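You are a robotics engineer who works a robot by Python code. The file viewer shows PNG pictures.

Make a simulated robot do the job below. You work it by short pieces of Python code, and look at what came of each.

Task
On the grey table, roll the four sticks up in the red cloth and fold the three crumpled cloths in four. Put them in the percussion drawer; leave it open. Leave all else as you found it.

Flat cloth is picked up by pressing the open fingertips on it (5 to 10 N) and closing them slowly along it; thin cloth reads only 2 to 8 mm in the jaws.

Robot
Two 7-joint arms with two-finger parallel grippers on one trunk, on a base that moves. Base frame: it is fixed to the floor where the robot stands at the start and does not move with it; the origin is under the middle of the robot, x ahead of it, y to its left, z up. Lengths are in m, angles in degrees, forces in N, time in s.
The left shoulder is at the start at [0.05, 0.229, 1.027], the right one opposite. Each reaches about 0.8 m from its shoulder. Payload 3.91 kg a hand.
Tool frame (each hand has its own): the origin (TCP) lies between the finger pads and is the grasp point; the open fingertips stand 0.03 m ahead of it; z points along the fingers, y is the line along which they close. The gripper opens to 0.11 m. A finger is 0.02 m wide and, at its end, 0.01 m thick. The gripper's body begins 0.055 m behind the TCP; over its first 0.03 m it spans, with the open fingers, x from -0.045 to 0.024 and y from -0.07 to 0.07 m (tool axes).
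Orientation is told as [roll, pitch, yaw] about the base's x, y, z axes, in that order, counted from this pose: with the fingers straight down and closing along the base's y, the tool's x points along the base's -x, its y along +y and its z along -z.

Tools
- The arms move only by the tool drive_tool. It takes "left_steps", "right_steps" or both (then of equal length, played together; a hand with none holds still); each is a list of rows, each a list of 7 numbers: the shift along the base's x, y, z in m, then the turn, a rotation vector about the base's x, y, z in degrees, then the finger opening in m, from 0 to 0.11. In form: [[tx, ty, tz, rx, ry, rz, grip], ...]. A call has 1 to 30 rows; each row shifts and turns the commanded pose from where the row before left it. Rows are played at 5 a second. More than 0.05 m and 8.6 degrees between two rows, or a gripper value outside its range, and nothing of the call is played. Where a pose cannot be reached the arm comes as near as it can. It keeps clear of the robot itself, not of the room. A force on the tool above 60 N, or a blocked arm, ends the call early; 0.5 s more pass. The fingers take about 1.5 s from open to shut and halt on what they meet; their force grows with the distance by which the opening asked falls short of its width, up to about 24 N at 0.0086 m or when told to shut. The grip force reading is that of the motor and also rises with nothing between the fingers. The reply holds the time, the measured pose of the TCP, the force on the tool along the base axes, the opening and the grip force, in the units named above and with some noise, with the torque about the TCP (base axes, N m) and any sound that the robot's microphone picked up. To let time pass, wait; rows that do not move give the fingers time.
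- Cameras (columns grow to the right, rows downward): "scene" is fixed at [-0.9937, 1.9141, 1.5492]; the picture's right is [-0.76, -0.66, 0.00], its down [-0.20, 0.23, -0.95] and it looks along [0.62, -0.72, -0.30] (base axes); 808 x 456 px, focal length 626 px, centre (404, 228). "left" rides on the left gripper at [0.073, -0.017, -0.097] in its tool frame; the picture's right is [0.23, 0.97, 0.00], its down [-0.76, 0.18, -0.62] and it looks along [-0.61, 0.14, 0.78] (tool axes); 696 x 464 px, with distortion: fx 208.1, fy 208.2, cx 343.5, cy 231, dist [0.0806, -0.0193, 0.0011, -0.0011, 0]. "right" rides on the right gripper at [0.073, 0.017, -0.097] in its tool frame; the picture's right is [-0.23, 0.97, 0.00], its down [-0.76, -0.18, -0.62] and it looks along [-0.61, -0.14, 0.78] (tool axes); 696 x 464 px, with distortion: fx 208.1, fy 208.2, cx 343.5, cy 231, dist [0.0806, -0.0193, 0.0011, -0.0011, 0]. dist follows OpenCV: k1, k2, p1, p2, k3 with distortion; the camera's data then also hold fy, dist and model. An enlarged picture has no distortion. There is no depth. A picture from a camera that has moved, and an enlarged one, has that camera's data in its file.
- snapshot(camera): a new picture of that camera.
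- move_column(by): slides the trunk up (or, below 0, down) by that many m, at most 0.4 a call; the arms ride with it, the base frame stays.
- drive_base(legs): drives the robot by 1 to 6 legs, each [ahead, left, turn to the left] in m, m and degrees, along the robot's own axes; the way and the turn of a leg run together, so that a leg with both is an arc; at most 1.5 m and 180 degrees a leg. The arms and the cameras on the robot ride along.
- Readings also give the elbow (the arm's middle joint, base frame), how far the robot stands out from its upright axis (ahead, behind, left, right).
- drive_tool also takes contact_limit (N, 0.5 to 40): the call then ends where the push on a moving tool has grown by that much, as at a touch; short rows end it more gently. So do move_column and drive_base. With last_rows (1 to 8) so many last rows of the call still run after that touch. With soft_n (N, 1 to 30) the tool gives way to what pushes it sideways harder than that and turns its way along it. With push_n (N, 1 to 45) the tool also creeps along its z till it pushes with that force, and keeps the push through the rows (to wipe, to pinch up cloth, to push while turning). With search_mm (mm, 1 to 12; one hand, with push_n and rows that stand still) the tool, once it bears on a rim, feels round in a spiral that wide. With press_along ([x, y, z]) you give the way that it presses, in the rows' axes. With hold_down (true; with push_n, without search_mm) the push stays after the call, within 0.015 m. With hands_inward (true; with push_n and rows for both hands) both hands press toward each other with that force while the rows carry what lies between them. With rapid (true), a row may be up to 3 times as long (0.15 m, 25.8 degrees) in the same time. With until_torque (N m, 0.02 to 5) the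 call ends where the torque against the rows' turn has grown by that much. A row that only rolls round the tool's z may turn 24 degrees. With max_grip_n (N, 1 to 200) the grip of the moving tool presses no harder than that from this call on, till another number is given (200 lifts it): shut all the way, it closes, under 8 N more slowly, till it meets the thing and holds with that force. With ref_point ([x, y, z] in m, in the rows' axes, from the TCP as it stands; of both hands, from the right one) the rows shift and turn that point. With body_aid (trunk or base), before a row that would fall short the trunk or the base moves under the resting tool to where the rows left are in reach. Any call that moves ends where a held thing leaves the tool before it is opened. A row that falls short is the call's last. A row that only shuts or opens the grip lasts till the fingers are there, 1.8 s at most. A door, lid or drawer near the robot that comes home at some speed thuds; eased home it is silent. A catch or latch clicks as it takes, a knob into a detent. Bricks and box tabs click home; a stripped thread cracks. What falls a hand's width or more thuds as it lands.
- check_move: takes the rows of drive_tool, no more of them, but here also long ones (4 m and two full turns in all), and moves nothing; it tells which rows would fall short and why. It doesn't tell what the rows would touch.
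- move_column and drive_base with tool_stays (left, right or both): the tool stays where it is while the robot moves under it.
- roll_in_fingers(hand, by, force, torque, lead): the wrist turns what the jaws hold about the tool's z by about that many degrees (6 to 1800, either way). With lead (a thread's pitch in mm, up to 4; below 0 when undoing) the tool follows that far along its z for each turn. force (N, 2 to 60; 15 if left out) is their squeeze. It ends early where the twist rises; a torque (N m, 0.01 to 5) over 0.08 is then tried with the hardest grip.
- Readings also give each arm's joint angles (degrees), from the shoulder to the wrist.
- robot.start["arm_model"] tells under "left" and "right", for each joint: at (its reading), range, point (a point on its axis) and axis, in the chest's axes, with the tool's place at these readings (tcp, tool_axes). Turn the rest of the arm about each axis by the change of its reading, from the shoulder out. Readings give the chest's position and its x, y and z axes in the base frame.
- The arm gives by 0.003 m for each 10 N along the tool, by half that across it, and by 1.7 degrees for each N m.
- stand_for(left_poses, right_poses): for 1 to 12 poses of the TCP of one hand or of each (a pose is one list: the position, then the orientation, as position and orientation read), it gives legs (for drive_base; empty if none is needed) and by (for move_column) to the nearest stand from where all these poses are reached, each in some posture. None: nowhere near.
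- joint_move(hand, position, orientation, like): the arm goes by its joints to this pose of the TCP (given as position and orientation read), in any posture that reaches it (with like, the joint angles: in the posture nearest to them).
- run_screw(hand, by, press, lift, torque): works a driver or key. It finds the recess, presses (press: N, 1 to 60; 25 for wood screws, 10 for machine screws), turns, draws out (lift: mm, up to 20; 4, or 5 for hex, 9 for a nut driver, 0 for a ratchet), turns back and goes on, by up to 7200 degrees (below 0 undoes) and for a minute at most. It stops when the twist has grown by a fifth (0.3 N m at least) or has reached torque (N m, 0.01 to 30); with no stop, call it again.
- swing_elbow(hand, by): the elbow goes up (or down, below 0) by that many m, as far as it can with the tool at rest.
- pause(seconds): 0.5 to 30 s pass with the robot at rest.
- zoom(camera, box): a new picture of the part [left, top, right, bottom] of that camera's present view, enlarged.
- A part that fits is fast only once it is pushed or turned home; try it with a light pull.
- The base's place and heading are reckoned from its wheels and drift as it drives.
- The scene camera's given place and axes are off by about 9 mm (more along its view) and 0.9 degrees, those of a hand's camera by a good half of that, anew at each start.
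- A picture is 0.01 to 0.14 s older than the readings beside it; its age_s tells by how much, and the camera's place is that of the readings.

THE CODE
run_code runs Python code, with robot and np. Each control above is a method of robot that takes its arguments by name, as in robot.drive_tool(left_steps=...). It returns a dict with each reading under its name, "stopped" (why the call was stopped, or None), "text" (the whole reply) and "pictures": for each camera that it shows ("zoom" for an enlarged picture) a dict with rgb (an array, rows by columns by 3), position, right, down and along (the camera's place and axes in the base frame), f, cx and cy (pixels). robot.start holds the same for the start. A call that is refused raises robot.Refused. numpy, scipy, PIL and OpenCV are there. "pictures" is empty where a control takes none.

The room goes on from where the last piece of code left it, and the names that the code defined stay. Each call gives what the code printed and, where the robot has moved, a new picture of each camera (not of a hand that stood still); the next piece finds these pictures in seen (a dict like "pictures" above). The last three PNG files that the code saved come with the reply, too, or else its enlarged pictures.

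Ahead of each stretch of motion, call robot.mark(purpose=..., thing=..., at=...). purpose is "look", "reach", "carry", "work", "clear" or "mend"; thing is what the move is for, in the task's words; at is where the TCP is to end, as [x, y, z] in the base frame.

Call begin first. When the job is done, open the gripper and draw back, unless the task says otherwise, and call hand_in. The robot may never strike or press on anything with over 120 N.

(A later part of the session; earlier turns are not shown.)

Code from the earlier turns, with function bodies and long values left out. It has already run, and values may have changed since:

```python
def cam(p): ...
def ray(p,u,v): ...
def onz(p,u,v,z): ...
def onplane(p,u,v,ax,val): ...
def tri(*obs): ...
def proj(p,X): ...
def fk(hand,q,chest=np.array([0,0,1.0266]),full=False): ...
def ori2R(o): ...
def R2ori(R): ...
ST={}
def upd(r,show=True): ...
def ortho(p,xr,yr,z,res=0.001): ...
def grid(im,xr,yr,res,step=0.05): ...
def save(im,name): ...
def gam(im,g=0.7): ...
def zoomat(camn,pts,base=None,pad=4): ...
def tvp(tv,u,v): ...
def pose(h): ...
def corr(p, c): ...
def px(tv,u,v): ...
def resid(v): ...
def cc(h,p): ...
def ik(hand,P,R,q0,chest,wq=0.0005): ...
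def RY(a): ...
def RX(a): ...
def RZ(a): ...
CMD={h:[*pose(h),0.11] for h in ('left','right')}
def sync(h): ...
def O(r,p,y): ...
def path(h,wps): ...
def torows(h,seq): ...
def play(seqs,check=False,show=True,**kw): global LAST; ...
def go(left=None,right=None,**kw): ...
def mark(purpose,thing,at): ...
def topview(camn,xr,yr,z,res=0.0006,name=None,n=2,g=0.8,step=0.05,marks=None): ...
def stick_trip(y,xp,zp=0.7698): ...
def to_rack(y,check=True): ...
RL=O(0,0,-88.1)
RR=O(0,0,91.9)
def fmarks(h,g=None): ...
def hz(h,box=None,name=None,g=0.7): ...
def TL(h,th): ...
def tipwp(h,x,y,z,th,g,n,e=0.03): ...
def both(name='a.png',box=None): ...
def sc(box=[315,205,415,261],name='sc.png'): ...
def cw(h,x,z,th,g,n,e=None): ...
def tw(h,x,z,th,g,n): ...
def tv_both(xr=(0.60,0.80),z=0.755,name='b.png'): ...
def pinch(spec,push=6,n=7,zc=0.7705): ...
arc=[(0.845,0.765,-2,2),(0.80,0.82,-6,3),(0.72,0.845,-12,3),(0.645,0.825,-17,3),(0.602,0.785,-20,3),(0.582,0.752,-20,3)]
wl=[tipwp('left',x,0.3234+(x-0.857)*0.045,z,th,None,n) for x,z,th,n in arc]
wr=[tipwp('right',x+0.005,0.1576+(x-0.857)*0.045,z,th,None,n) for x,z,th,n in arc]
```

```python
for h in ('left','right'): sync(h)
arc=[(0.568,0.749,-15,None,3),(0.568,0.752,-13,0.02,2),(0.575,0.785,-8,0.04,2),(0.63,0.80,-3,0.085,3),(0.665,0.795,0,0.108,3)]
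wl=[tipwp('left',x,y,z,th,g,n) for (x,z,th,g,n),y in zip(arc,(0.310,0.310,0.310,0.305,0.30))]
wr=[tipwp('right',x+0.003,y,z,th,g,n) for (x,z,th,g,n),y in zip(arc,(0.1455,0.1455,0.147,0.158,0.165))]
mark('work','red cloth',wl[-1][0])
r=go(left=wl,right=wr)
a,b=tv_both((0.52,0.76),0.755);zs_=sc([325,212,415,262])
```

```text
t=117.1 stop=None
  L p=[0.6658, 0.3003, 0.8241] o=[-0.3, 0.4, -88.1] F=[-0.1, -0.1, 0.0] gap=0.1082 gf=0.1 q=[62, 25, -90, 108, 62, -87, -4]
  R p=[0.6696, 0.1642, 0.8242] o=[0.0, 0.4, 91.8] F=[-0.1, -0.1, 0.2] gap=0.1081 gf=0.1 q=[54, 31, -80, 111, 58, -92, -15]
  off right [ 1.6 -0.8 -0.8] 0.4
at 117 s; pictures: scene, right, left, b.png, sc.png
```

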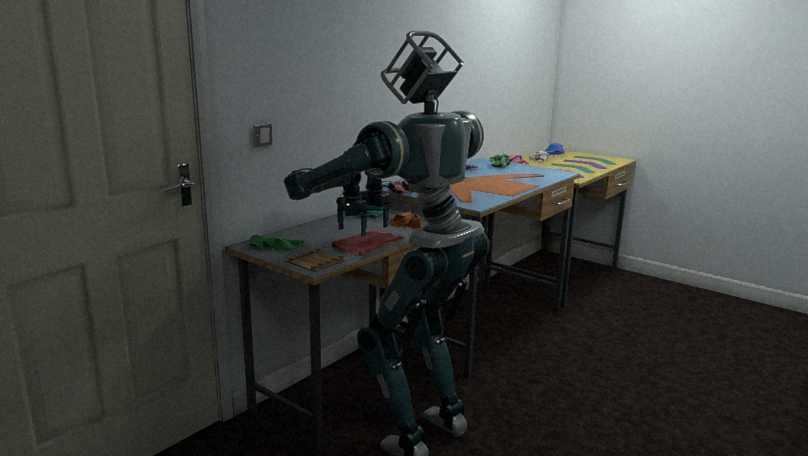

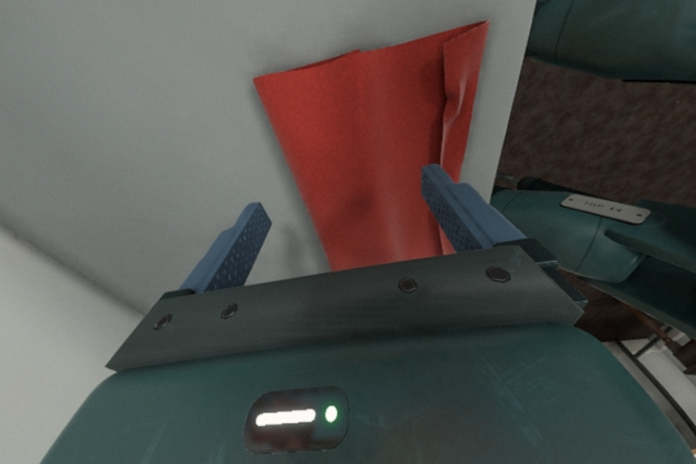

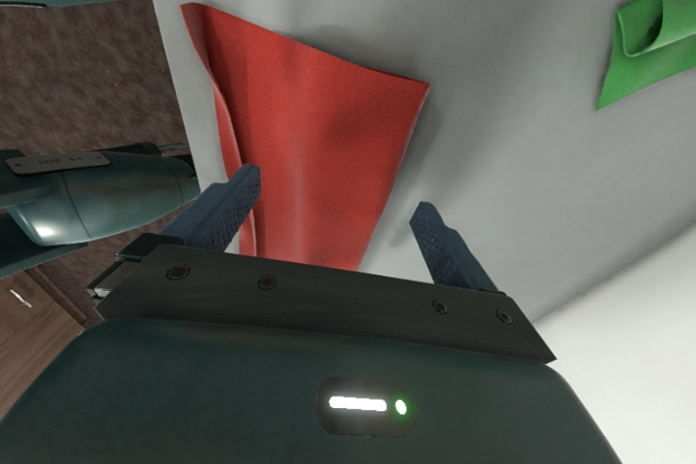

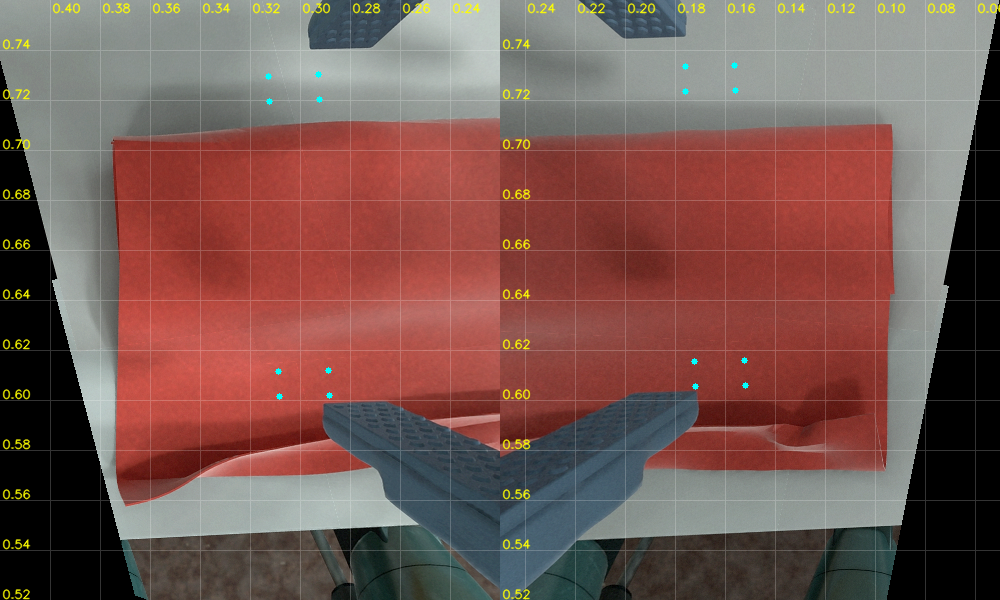

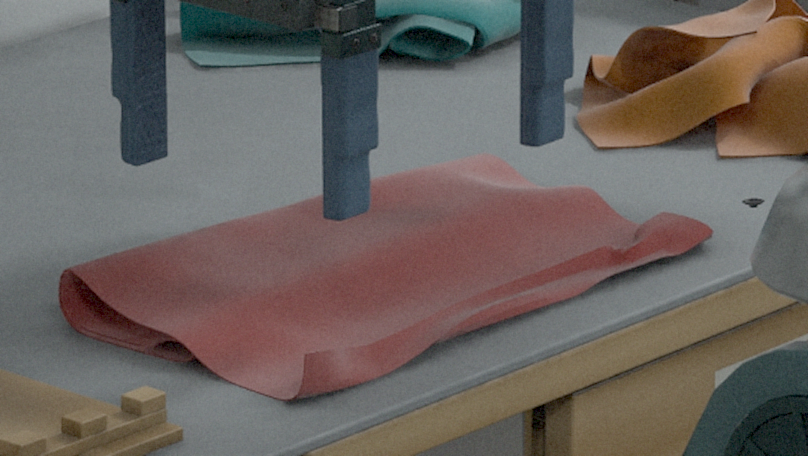

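```python
for h in ('left','right'): sync(h)
wl=[tipwp('left',0.672,0.300,0.765,0,0.104,2),tipwp('left',0.672,0.300,0.7418,0,0.102,3)]
wr=[tipwp('right',0.672,0.165,0.765,0,0.104,2),tipwp('right',0.672,0.165,0.7418,0,0.102,3)]
mark('reach','red cloth roll',wl[-1][0])
r=go(left=wl,right=wr)
r=go(left=[(None,None,0.04,8),(None,None,0.025,3),(None,None,None,1)],right=[(None,None,0.04,8),(None,None,0.025,3),(None,None,None,1)],max_grip_n=13)
both(box=[160,0,540,264]);zs_=sc([325,212,415,262])
```

```text
t=118.7 stop=None
  L p=[0.6716, 0.3003, 0.7716] o=[0.0, 0.1, -88.1] F=[-0.1, -0.1, 0.4] gap=0.1012 gf=0.1 q=[57, 24, -92, 101, 57, -81, -8]
  R p=[0.6715, 0.1652, 0.7708] o=[0.0, 0.4, 91.8] F=[-0.1, 0.0, 0.0] gap=0.1037 gf=0.0 q=[50, 30, -83, 104, 53, -86, -18]
t=133.5 stop=None
  L p=[0.672, 0.2997, 0.7717] o=[0.3, -0.3, -87.8] F=[1.0, -0.2, 2.6] gap=0.0343 gf=11.3 q=[57, 24, -92, 101, 57, -81, -7]
  R p=[0.6714, 0.1649, 0.7712] o=[0.1, 0.3, 92.1] F=[-1.3, 0.9, 0.4] gap=0.0343 gf=11.9 q=[50, 30, -83, 104, 53, -85, -18]
at 134 s; pictures: scene, right, left, a.png, sc.png
```

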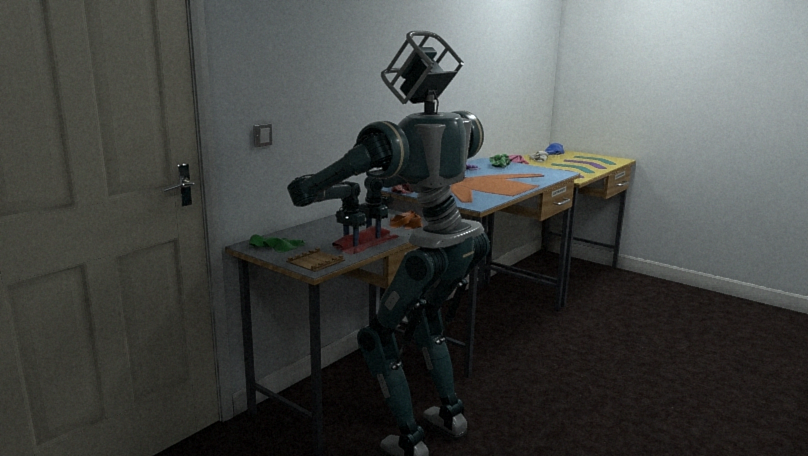

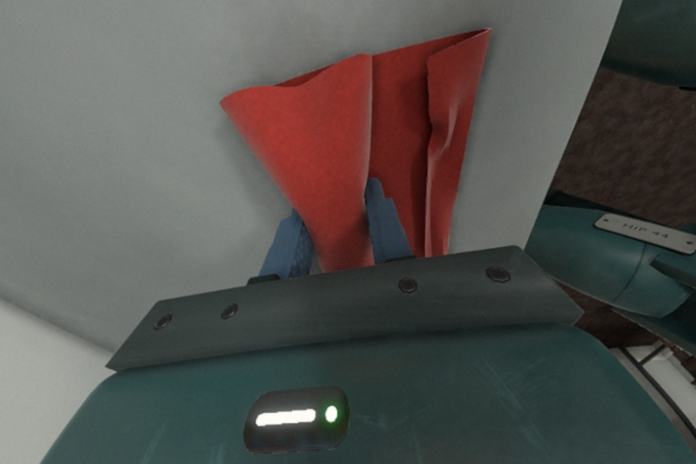

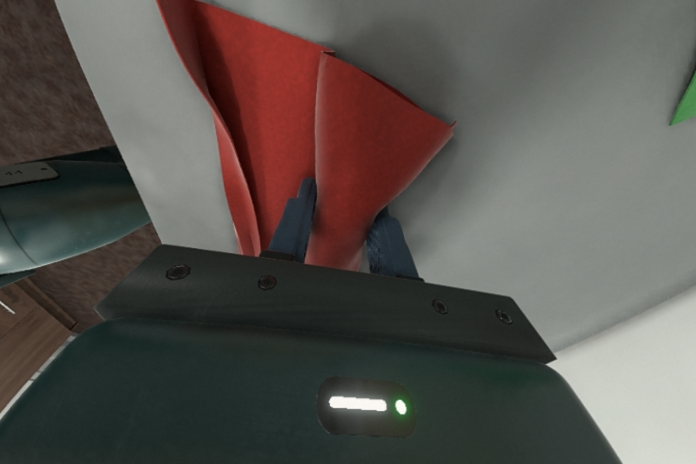

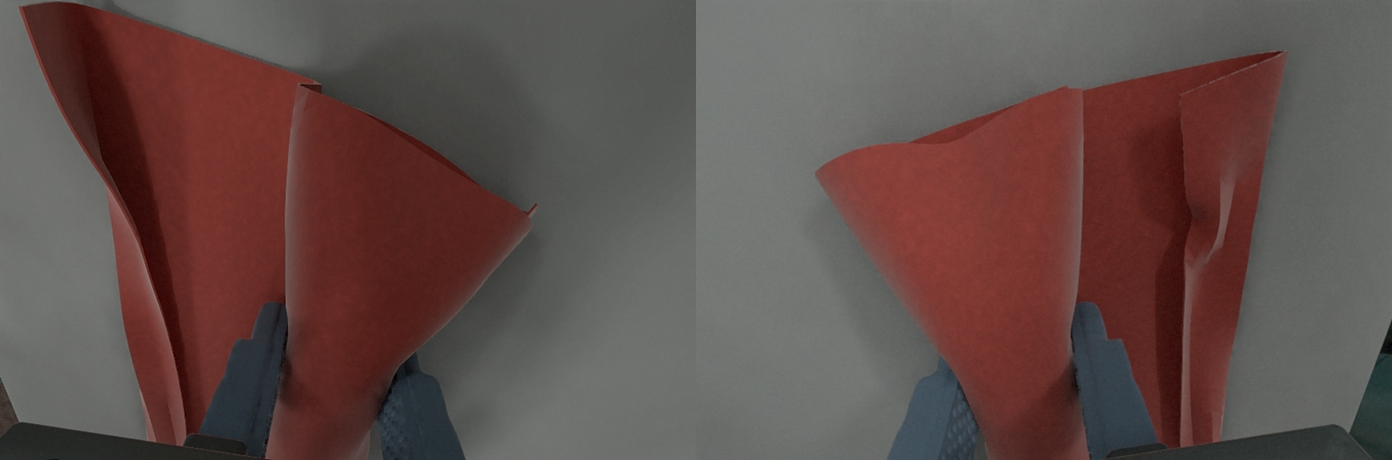

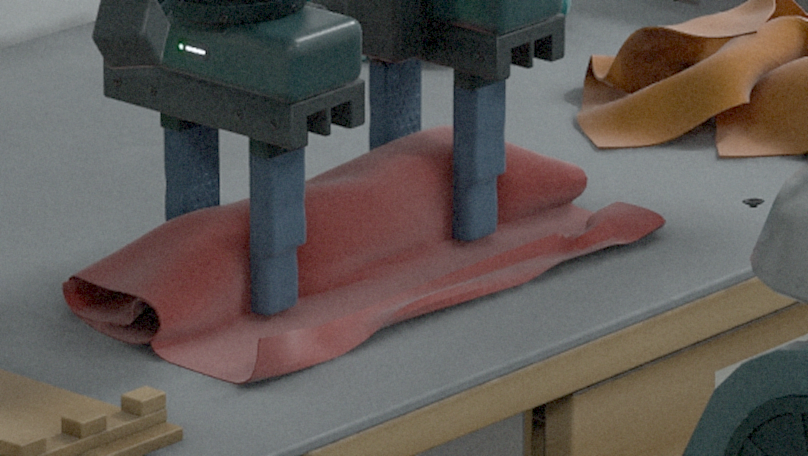

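```python
for h in ('left','right'): sync(h)
arc=[(0.672,0.765,0,3),(0.69,0.815,-3,3),(0.84,0.835,-18,5),(0.955,0.815,-27,5)]
wl=[tipwp('left',x,0.2997+(x-0.672)*0.025,z,th,None,n) for x,z,th,n in arc]
wr=[tipwp('right',x-0.0006,0.1649+(x-0.672)*0.025,z,th,None,n) for x,z,th,n in arc]
go(left=wl,right=wr,check=True)
mark('carry','red cloth roll',[0.905,0.305,0.775])
r=go(left=wl,right=wr)
both(box=[160,0,540,264]);zs_=sc([280,190,380,246])
```

```text
left rows 16 max step 0.035 3.0
right rows 16 max step 0.035 3.0
every row is in reach
t=137.2 stop=None
  L p=[0.9408, 0.3064, 0.8416] o=[26.9, 0.4, -87.9] F=[1.6, 0.7, 0.8] gap=0.0342 gf=11.2 q=[70, 10, -88, 59, 50, -64, -30]
  R p=[0.9412, 0.1709, 0.8412] o=[-27.1, 0.2, 92.1] F=[-1.9, -1.1, -1.2] gap=0.0343 gf=11.9 q=[64, 14, -77, 62, 45, -66, -40]
at 137 s; pictures: scene, right, left, a.png, sc.png
```

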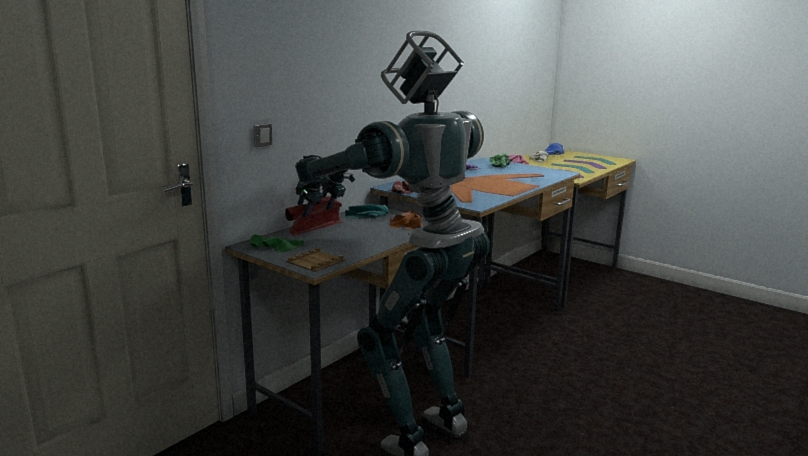

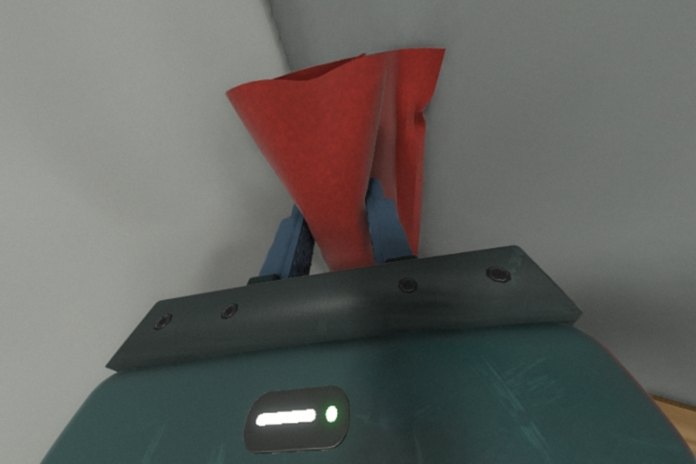

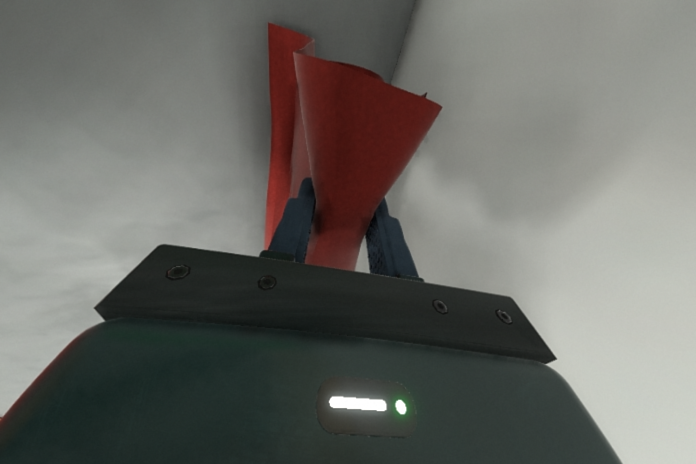

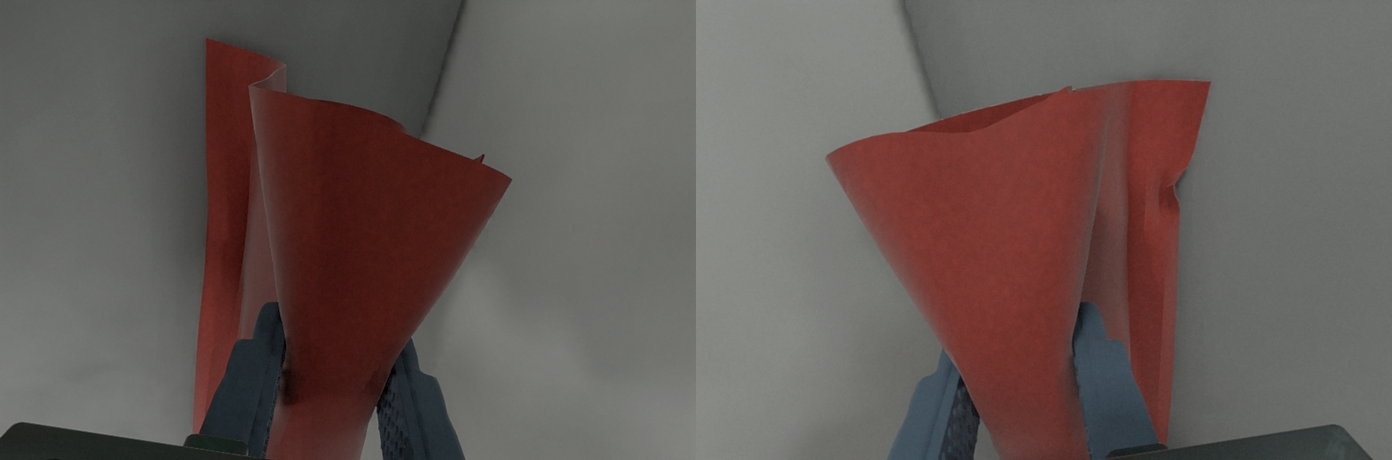

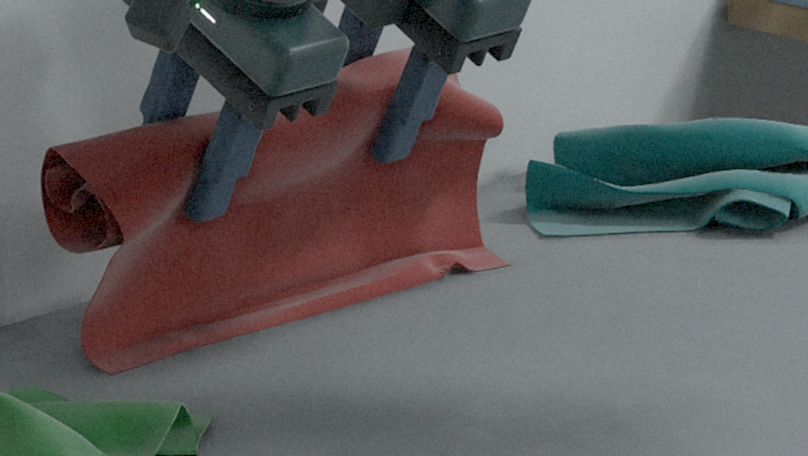

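```python
for h in ('left','right'): sync(h)
def pair(arc,yl,yr,dx=0.0):
    return ([tipwp('left',x,yl,z,th,g,n) for x,z,th,g,n in arc],[tipwp('right',x+dx,yr,z,th,g,n) for x,z,th,g,n in arc])
wl,wr=pair([(0.965,0.800,-27,None,2),(0.958,0.782,-26,None,2),(0.935,0.768,-23,None,3),(0.915,0.760,-20,None,3)],0.306,0.171,0.0003)
r=go(left=wl,right=wr)
zs_=sc([280,195,380,251])
```

```text
t=139.9 stop=None
  L p=[0.9045, 0.3057, 0.7873] o=[20.3, 0.0, -88.2] F=[2.6, 1.9, 0.5] gap=0.0342 gf=11.3 q=[65, 10, -87, 59, 52, -64, -31]
  R p=[0.9045, 0.1699, 0.7877] o=[-19.9, -0.1, 91.7] F=[-2.2, -2.2, -1.3] gap=0.0344 gf=12.2 q=[60, 14, -79, 62, 48, -66, -40]
at 140 s; pictures: scene, right, left, sc.png
```

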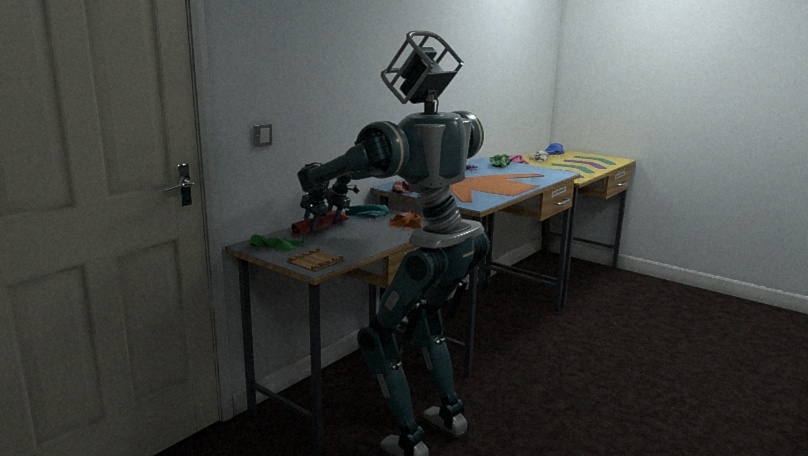

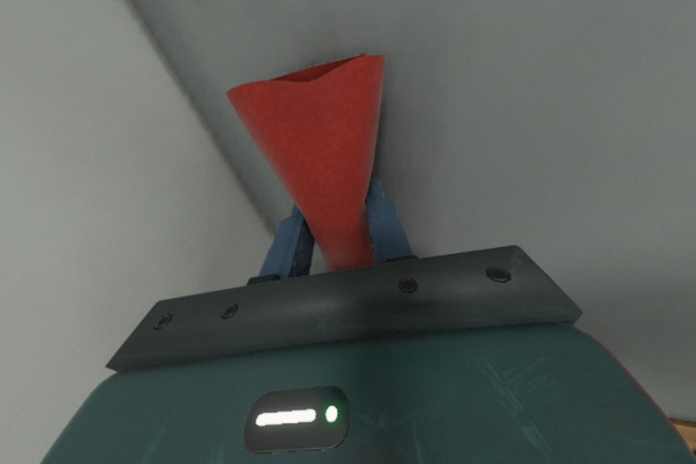

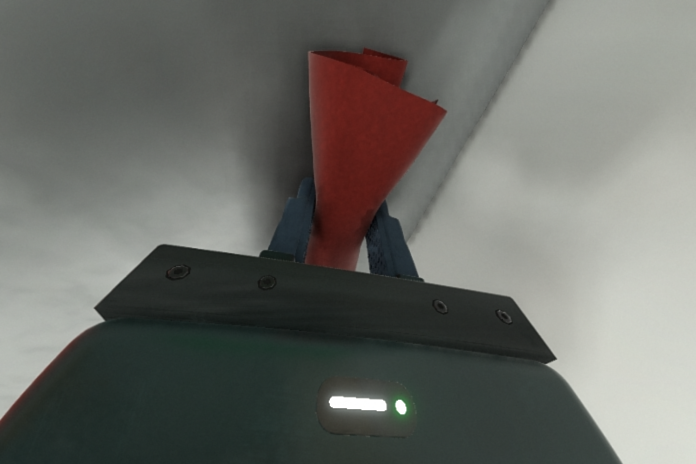

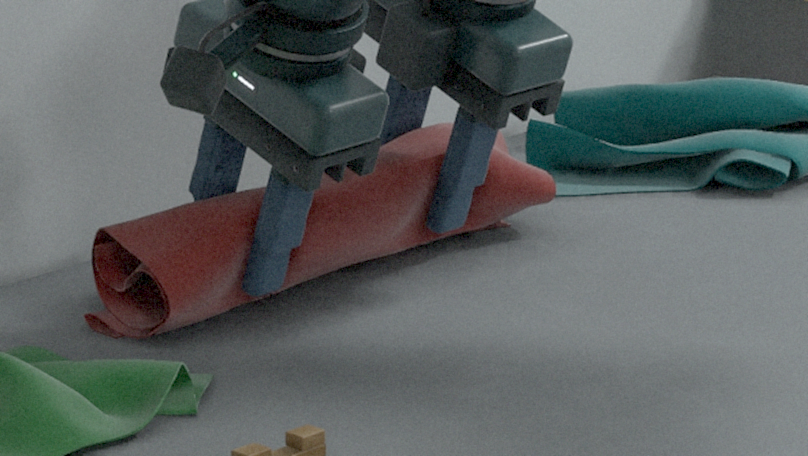

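```python
for h in ('left','right'): sync(h)
wl,wr=pair([(0.917,0.7485,-16,None,4)],0.3055,0.1705,0.0003)
r=go(left=wl,right=wr,contact_limit=3)
for h in ('left','right'): sync(h)
def tip(h): P,R=CMD[h][:2];return P+R@np.array([0,0,0.03])
t0=tip('left');print(t0)
wl,wr=pair([(0.922,t0[2]+0.002,-14,0.05,3),(0.928,t0[2]+0.005,-12,0.075,3),(0.925,0.81,-10,0.085,4)],0.3055,0.1705,0.0003)
mark('clear','red cloth roll',wl[-1][0])
r=go(left=wl,right=wr,max_grip_n=200)
a,b=tv_both((0.84,1.04),0.755);zs_=sc([280,200,370,251])
```

```text
t=141.1 stop=None
  L p=[0.9086, 0.306, 0.778] o=[15.9, 0.1, -88.0] F=[1.4, 2.3, 1.5] gap=0.0341 gf=11.1 q=[64, 7, -86, 50, 56, -65, -38]
  R p=[0.9083, 0.1705, 0.7781] o=[-16.2, -0.1, 91.9] F=[-1.4, -3.0, -0.5] gap=0.0343 gf=11.3 q=[61, 11, -78, 55, 51, -66, -45]
[0.9168 0.3063 0.7491]
t=143.8 stop=None
  L p=[0.92, 0.3044, 0.8399] o=[10.2, -0.1, -88.5] F=[-0.1, -0.2, 0.2] gap=0.0859 gf=0.1 q=[71, 6, -83, 48, 66, -74, -44]
  R p=[0.9205, 0.1716, 0.8404] o=[-10.0, 0.2, 91.7] F=[0.1, -0.2, -0.1] gap=0.0860 gf=0.0 q=[67, 8, -74, 51, 58, -77, -51]
  off right [0.4 1.3 0.9] 0.3
at 144 s; pictures: scene, right, left, b.png, sc.png
```

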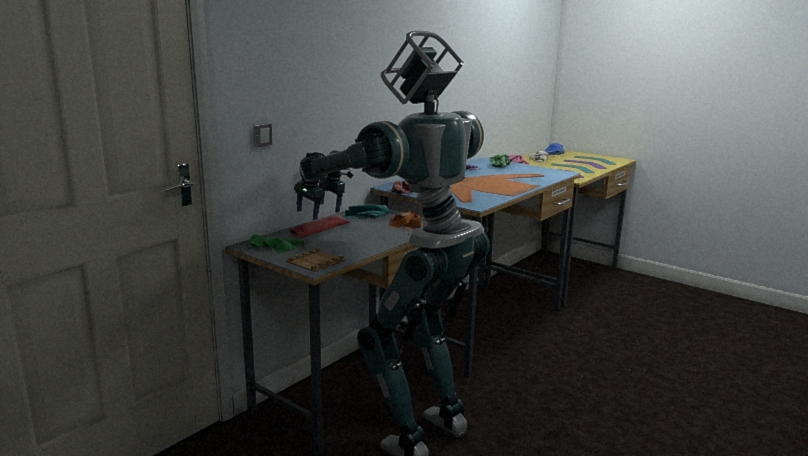

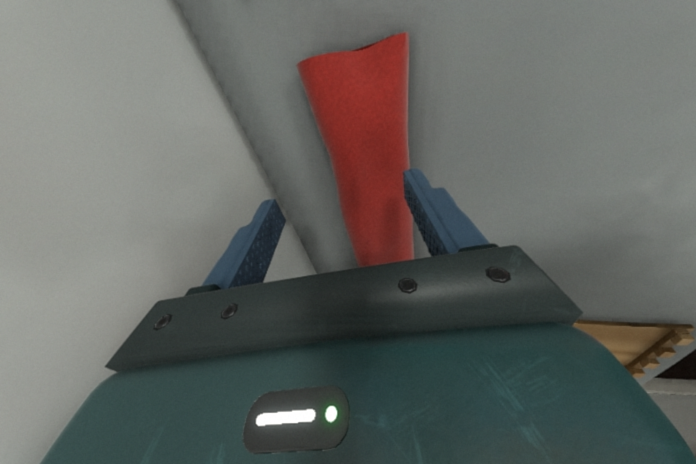

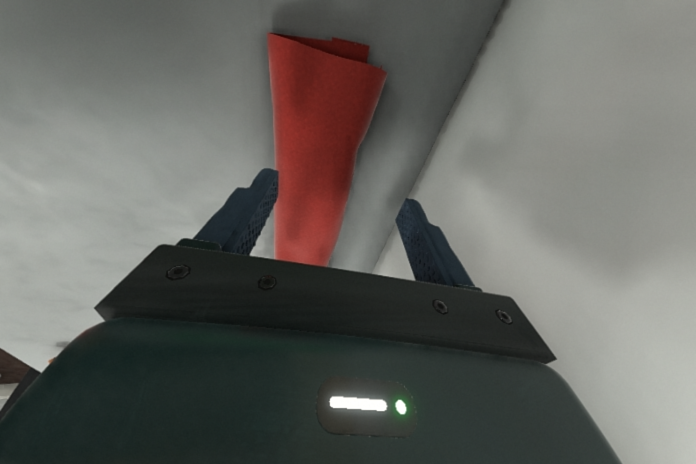

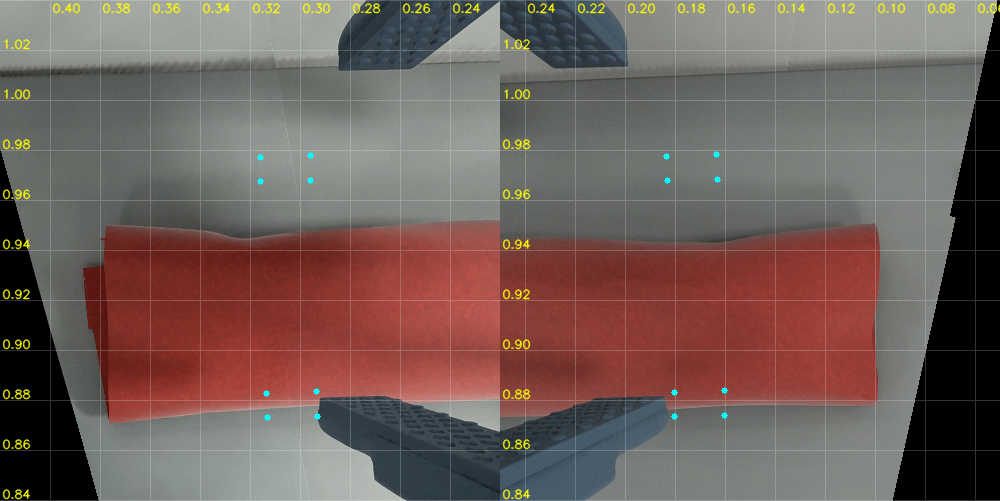

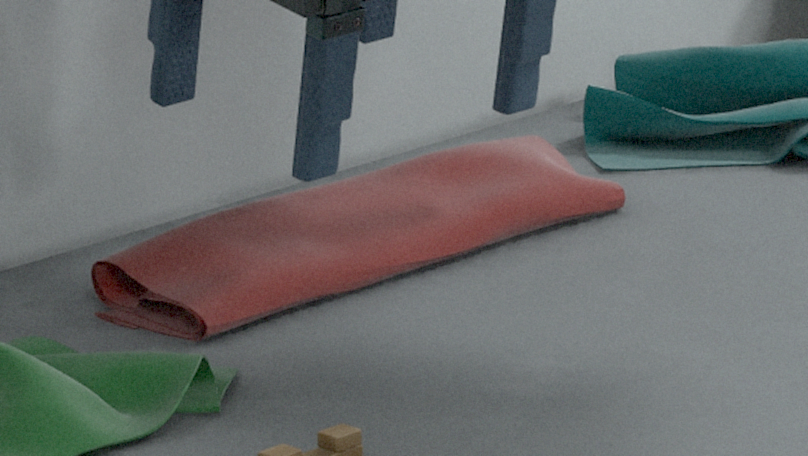

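```python
for h in ('left','right'): sync(h)
wr=[([0.85,0.11,0.90],O(0,0,60),0.06,4),([0.68,-0.06,0.93],O(0,0,0),0.05,8)]
wl=[([0.86,0.30,0.88],O(0,0,-65),0.06,4),([0.68,0.27,0.92],O(0,0,0),0.05,8)]
go(left=wl,right=wr,check=True)
mark('reach','orange cloth',[0.68,-0.06,0.93])
r=go(left=wl,right=wr)
tO=topview('right',(0.56,0.82),(-0.21,0.07),0.745,0.0003,'o.png',n=3,step=0.02)
z=hz('left',[0,30,260,230],'ol.png');zs_=sc([375,195,435,235])
```

```text
left rows 12 max step 0.027 8.1
right rows 12 max step 0.034 8.3
every row is in reach
t=146.9 stop=None
  L p=[0.6803, 0.27, 0.9199] o=[-0.3, 0.0, 0.2] F=[0.3, -0.5, -0.4] gap=0.0505 gf=0.2 q=[66, 20, -78, 109, 70, -100, 86]
  R p=[0.6794, -0.0599, 0.9294] o=[0.2, -0.5, -0.2] F=[0.0, 0.0, -0.1] gap=0.0498 gf=0.1 q=[46, 70, -52, 121, 76, -94, 46]
at 147 s; pictures: scene, right, left, o.png, ol.png, sc.png
```

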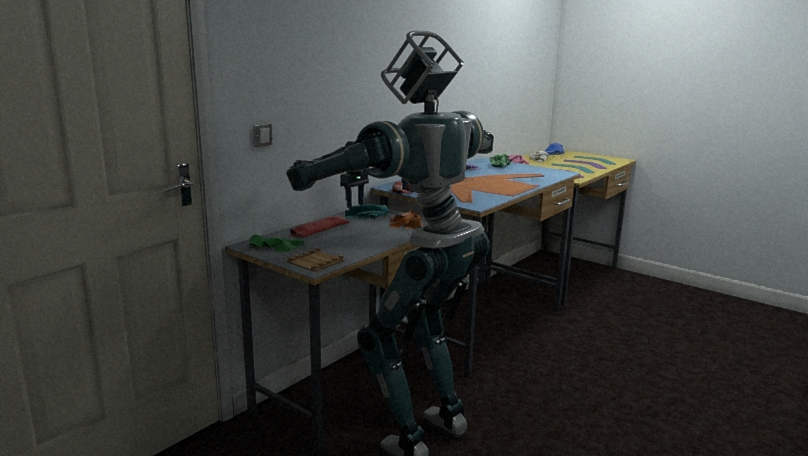

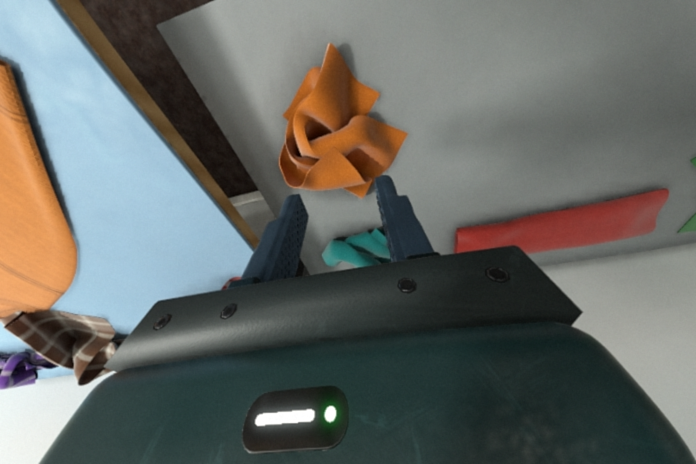

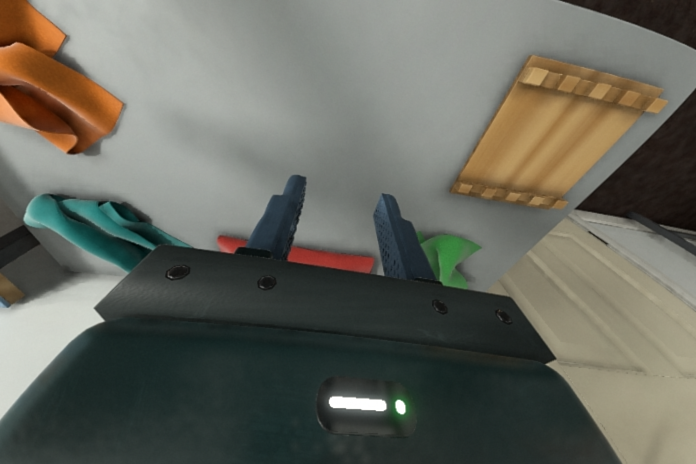

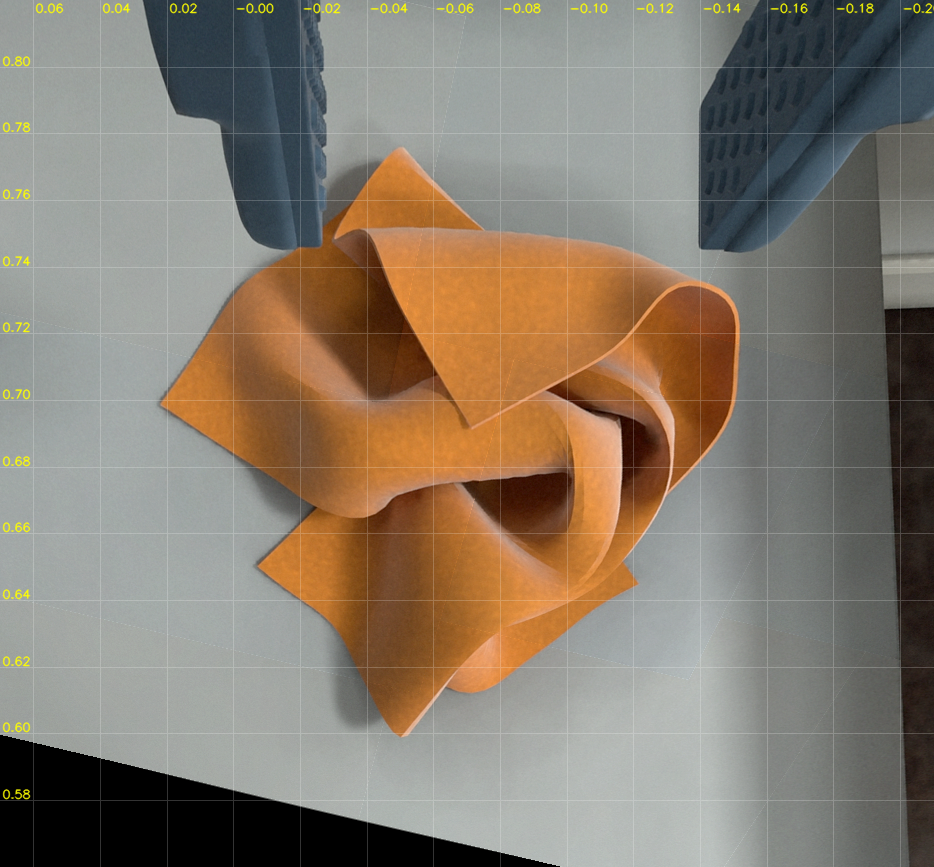

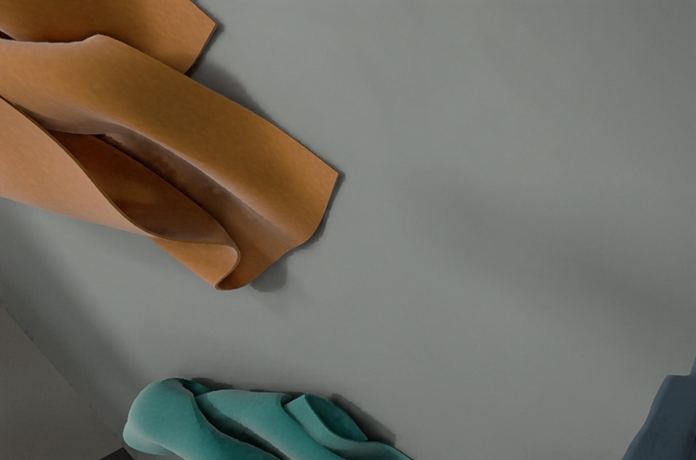

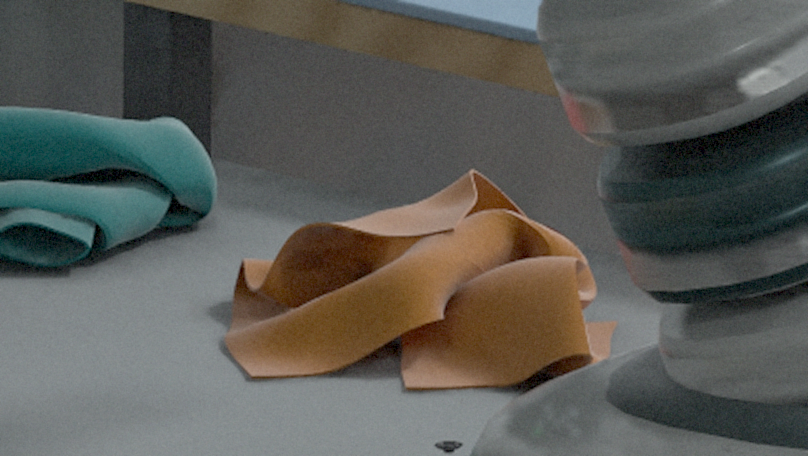

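```python
Sc=cc('scene',seen['scene']);Rn=cc('right',seen['right'])
for z in (0.78,0.80,0.82,0.84):
    print(z,'scene FL',onz(Sc,482,210,z),'BL',onz(Sc,371,188,z),'| right edge',onz(Rn,38,0,z),onz(Rn,140,128,z),onz(Rn,225,228,z))
print(onplane(Sc,474,390,2,0.0), onplane(Sc,437,374,2,0.0))
for uv in [(162,404),(257,566),(637,582),(471,428)]: print(tvp(tO,*uv), onz(tO['cam'],*px(tO,*uv),0.737))
Ln=cc('left',seen['left']);zl=cc('left',z if False else hz('left',[0,0,200,160]))
print(tri((tO['cam'],*px(tO,162,404)),(Ln,124,104)), tri((tO['cam'],*px(tO,257,566)),(Ln,67,37)))
```

```text
0.78 scene FL [ 0.4924 -0.3464  0.78  ] BL [ 1.1215 -0.2886  0.78  ] | right edge [ 0.5273 -0.2588  0.78  ] [ 0.6215 -0.257   0.78  ] [ 0.7577 -0.2522  0.78  ]
0.8 scene FL [ 0.4536 -0.2873  0.8   ] BL [ 1.0663 -0.2311  0.8   ] | right edge [ 0.534  -0.2411  0.8   ] [ 0.6205 -0.2394  0.8   ] [ 0.7455 -0.235   0.8   ]
0.82 scene FL [ 0.4148 -0.2283  0.82  ] BL [ 1.0111 -0.1735  0.82  ] | right edge [ 0.5406 -0.2233  0.82  ] [ 0.6194 -0.2218  0.82  ] [ 0.7334 -0.2178  0.82  ]
0.84 scene FL [ 0.376  -0.1692  0.84  ] BL [ 0.9558 -0.116   0.84  ] | right edge [ 0.5473 -0.2056  0.84  ] [ 0.6184 -0.2042  0.84  ] [ 0.7212 -0.2005  0.84  ]
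[ 0.3634 -0.1681  0.    ] [ 0.571  -0.1633  0.    ]
[0.6988 0.0214 0.745 ] [0.7014 0.0232 0.737 ]
[ 0.6502 -0.0071  0.745 ] [ 0.6514 -0.0061  0.737 ]
[ 0.6454 -0.1211  0.745 ] [ 0.6464 -0.1234  0.737 ]
[ 0.6916 -0.0713  0.745 ] [ 0.694  -0.0722  0.737 ]
(array([0.7052, 0.024 , 0.7346]), [0.0029, 0.0029]) (array([ 0.6549, -0.0058,  0.7358]), [0.0033, 0.0033])
at 147 s; pictures: 311_zoom.png
```

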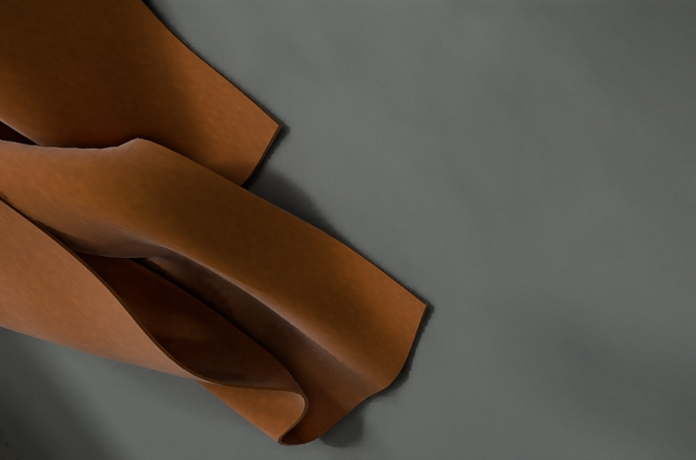

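```python
zb=sc([330,190,520,400],'sc.png')
for n,(u,v,y) in dict(knee=(357,340,0.37),thigh=(380,298,0.37),thigh2=(398,265,0.37),plate=(411,236,0.25),chest=(385,160,0.30)).items():
    print(n,onplane(Sc,u,v,1,y))
print(ST['chest position'],ST['robot x, y, heading'])
```

```text
knee [0.5644 0.37   0.3872]
thigh [0.4436 0.37   0.602 ]
thigh2 [0.3583 0.37   0.7541]
plate [0.4021 0.25   0.8224]
chest [0.4881 0.3    1.099 ]
[0.3106, 0.251, 1.1782] [0.3118, 0.2494, 0.0]
at 147 s; pictures: sc.png
```

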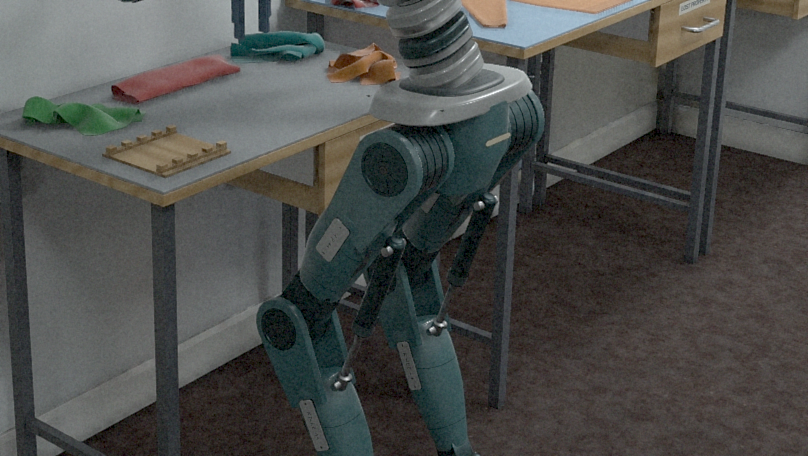

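```python
mark('reach','orange cloth',[0.704,0.0005,0.77])
r=upd(robot.drive_base(legs=[[0,-0.15,0]]))
for h in ('left','right'): sync(h)
wl=[([0.695,0.05,0.87],O(0,0,-18),0.038,3),([0.704,0.002,0.815],O(0,0,-32),0.032,3)]
go(left=wl,check=True)
r=go(left=wl)
tA=topview('left',(0.60,0.78),(-0.10,0.08),0.738,0.0003,'o.png',n=2,step=0.02,marks=fmarks('left'))
```

```text
t=149.1 stop=None
  L p=[0.6805, 0.1194, 0.9193] o=[-0.3, 0.0, 0.1] F=[-0.1, -0.4, -0.1] gap=0.0505 gf=0.2 q=[66, 20, -78, 109, 70, -100, 85]
  R p=[0.6796, -0.2109, 0.9291] o=[0.2, -0.4, -0.2] F=[0.1, 0.0, -0.2] gap=0.0498 gf=0.1 q=[46, 69, -52, 121, 76, -94, 46]
left rows 6 max step 0.031 6.0
every row is in reach
t=150.9 stop=None
  L p=[0.7037, 0.0018, 0.8148] o=[-0.1, -0.1, -32.1] F=[0.3, 0.0, 0.6] gap=0.0315 gf=0.0 q=[62, -3, -89, 76, 63, -86, 48]
  R p=[0.6797, -0.2108, 0.9293] o=[0.2, -0.4, -0.2] F=[0.2, 0.1, -0.2] gap=0.0498 gf=0.1 q=[46, 69, -52, 121, 76, -94, 46]
at 151 s; pictures: scene, right, left, o.png
```

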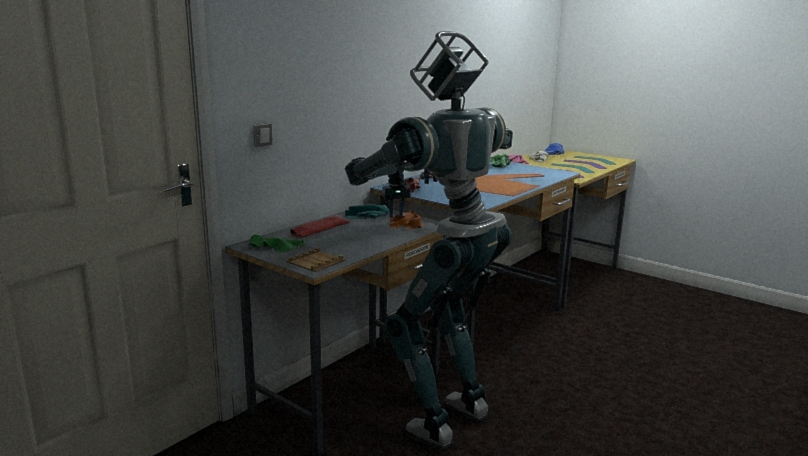

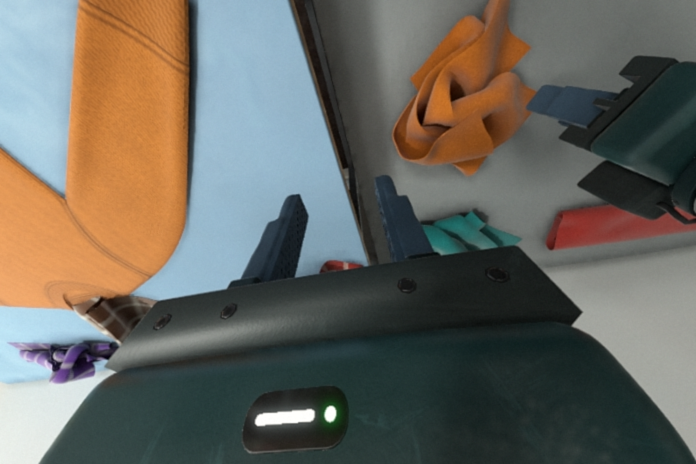

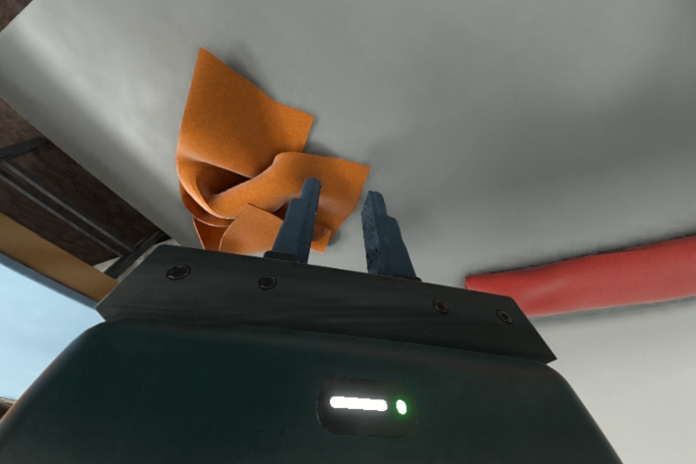

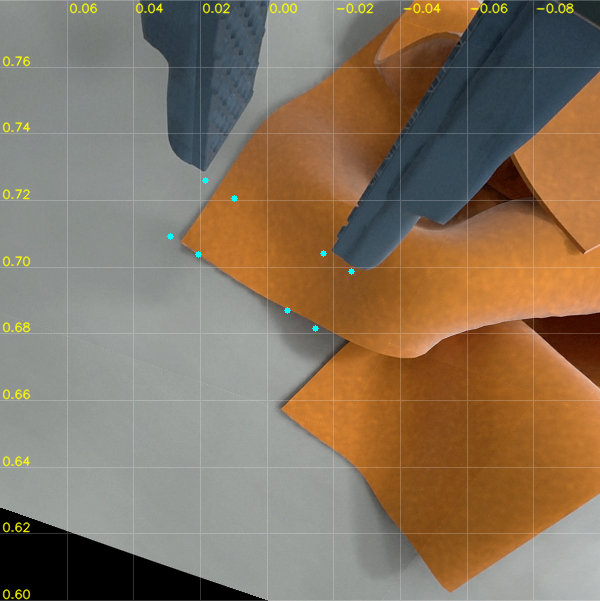

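```python
sync('left')
def pinch(spec,push=6,n=6,zc=0.7715):
    go(**{h:[([s[0][0],s[0][1],zc],s[1],s[2],4)] for h,s in spec.items()},show=False)
    go(**{h:[(None,None,None,1)] for h in spec},push_n=push,show=False)
    print('press',{h:(ST[h+'_position'][2],ST[h+'_contact_force'][2]) for h in spec})
    for h in spec: sync(h)
    r=go(**{h:[(CMD[h][0]+np.r_[s[3],0],None,0.0,n),(None,None,0.0,1)] for h,s in spec.items()},push_n=push)
    for h in spec:
        sync(h);CMD[h][0][2]-=0.002
    return r
r=pinch({'left':([0.7064,0.0025],O(0,0,-32),0.032,[-0.003,-0.005])})
hz('left',[220,90,480,264],'a.png');zs_=sc([375,195,435,235])
```

```text
press {'left': (0.7703, 1.2)}
t=155.2 stop=None
  L p=[0.7033, -0.0031, 0.7698] o=[0.1, -0.2, -32.1] F=[1.0, -0.6, 4.6] gap=0.0022 gf=23.9 q=[59, -5, -92, 70, 60, -80, 46]
  R p=[0.6795, -0.2108, 0.9292] o=[0.1, -0.5, -0.2] F=[0.1, 0.0, -0.3] gap=0.0498 gf=0.0 q=[46, 69, -52, 121, 76, -94, 46]
at 155 s; pictures: scene, left, a.png, sc.png
```

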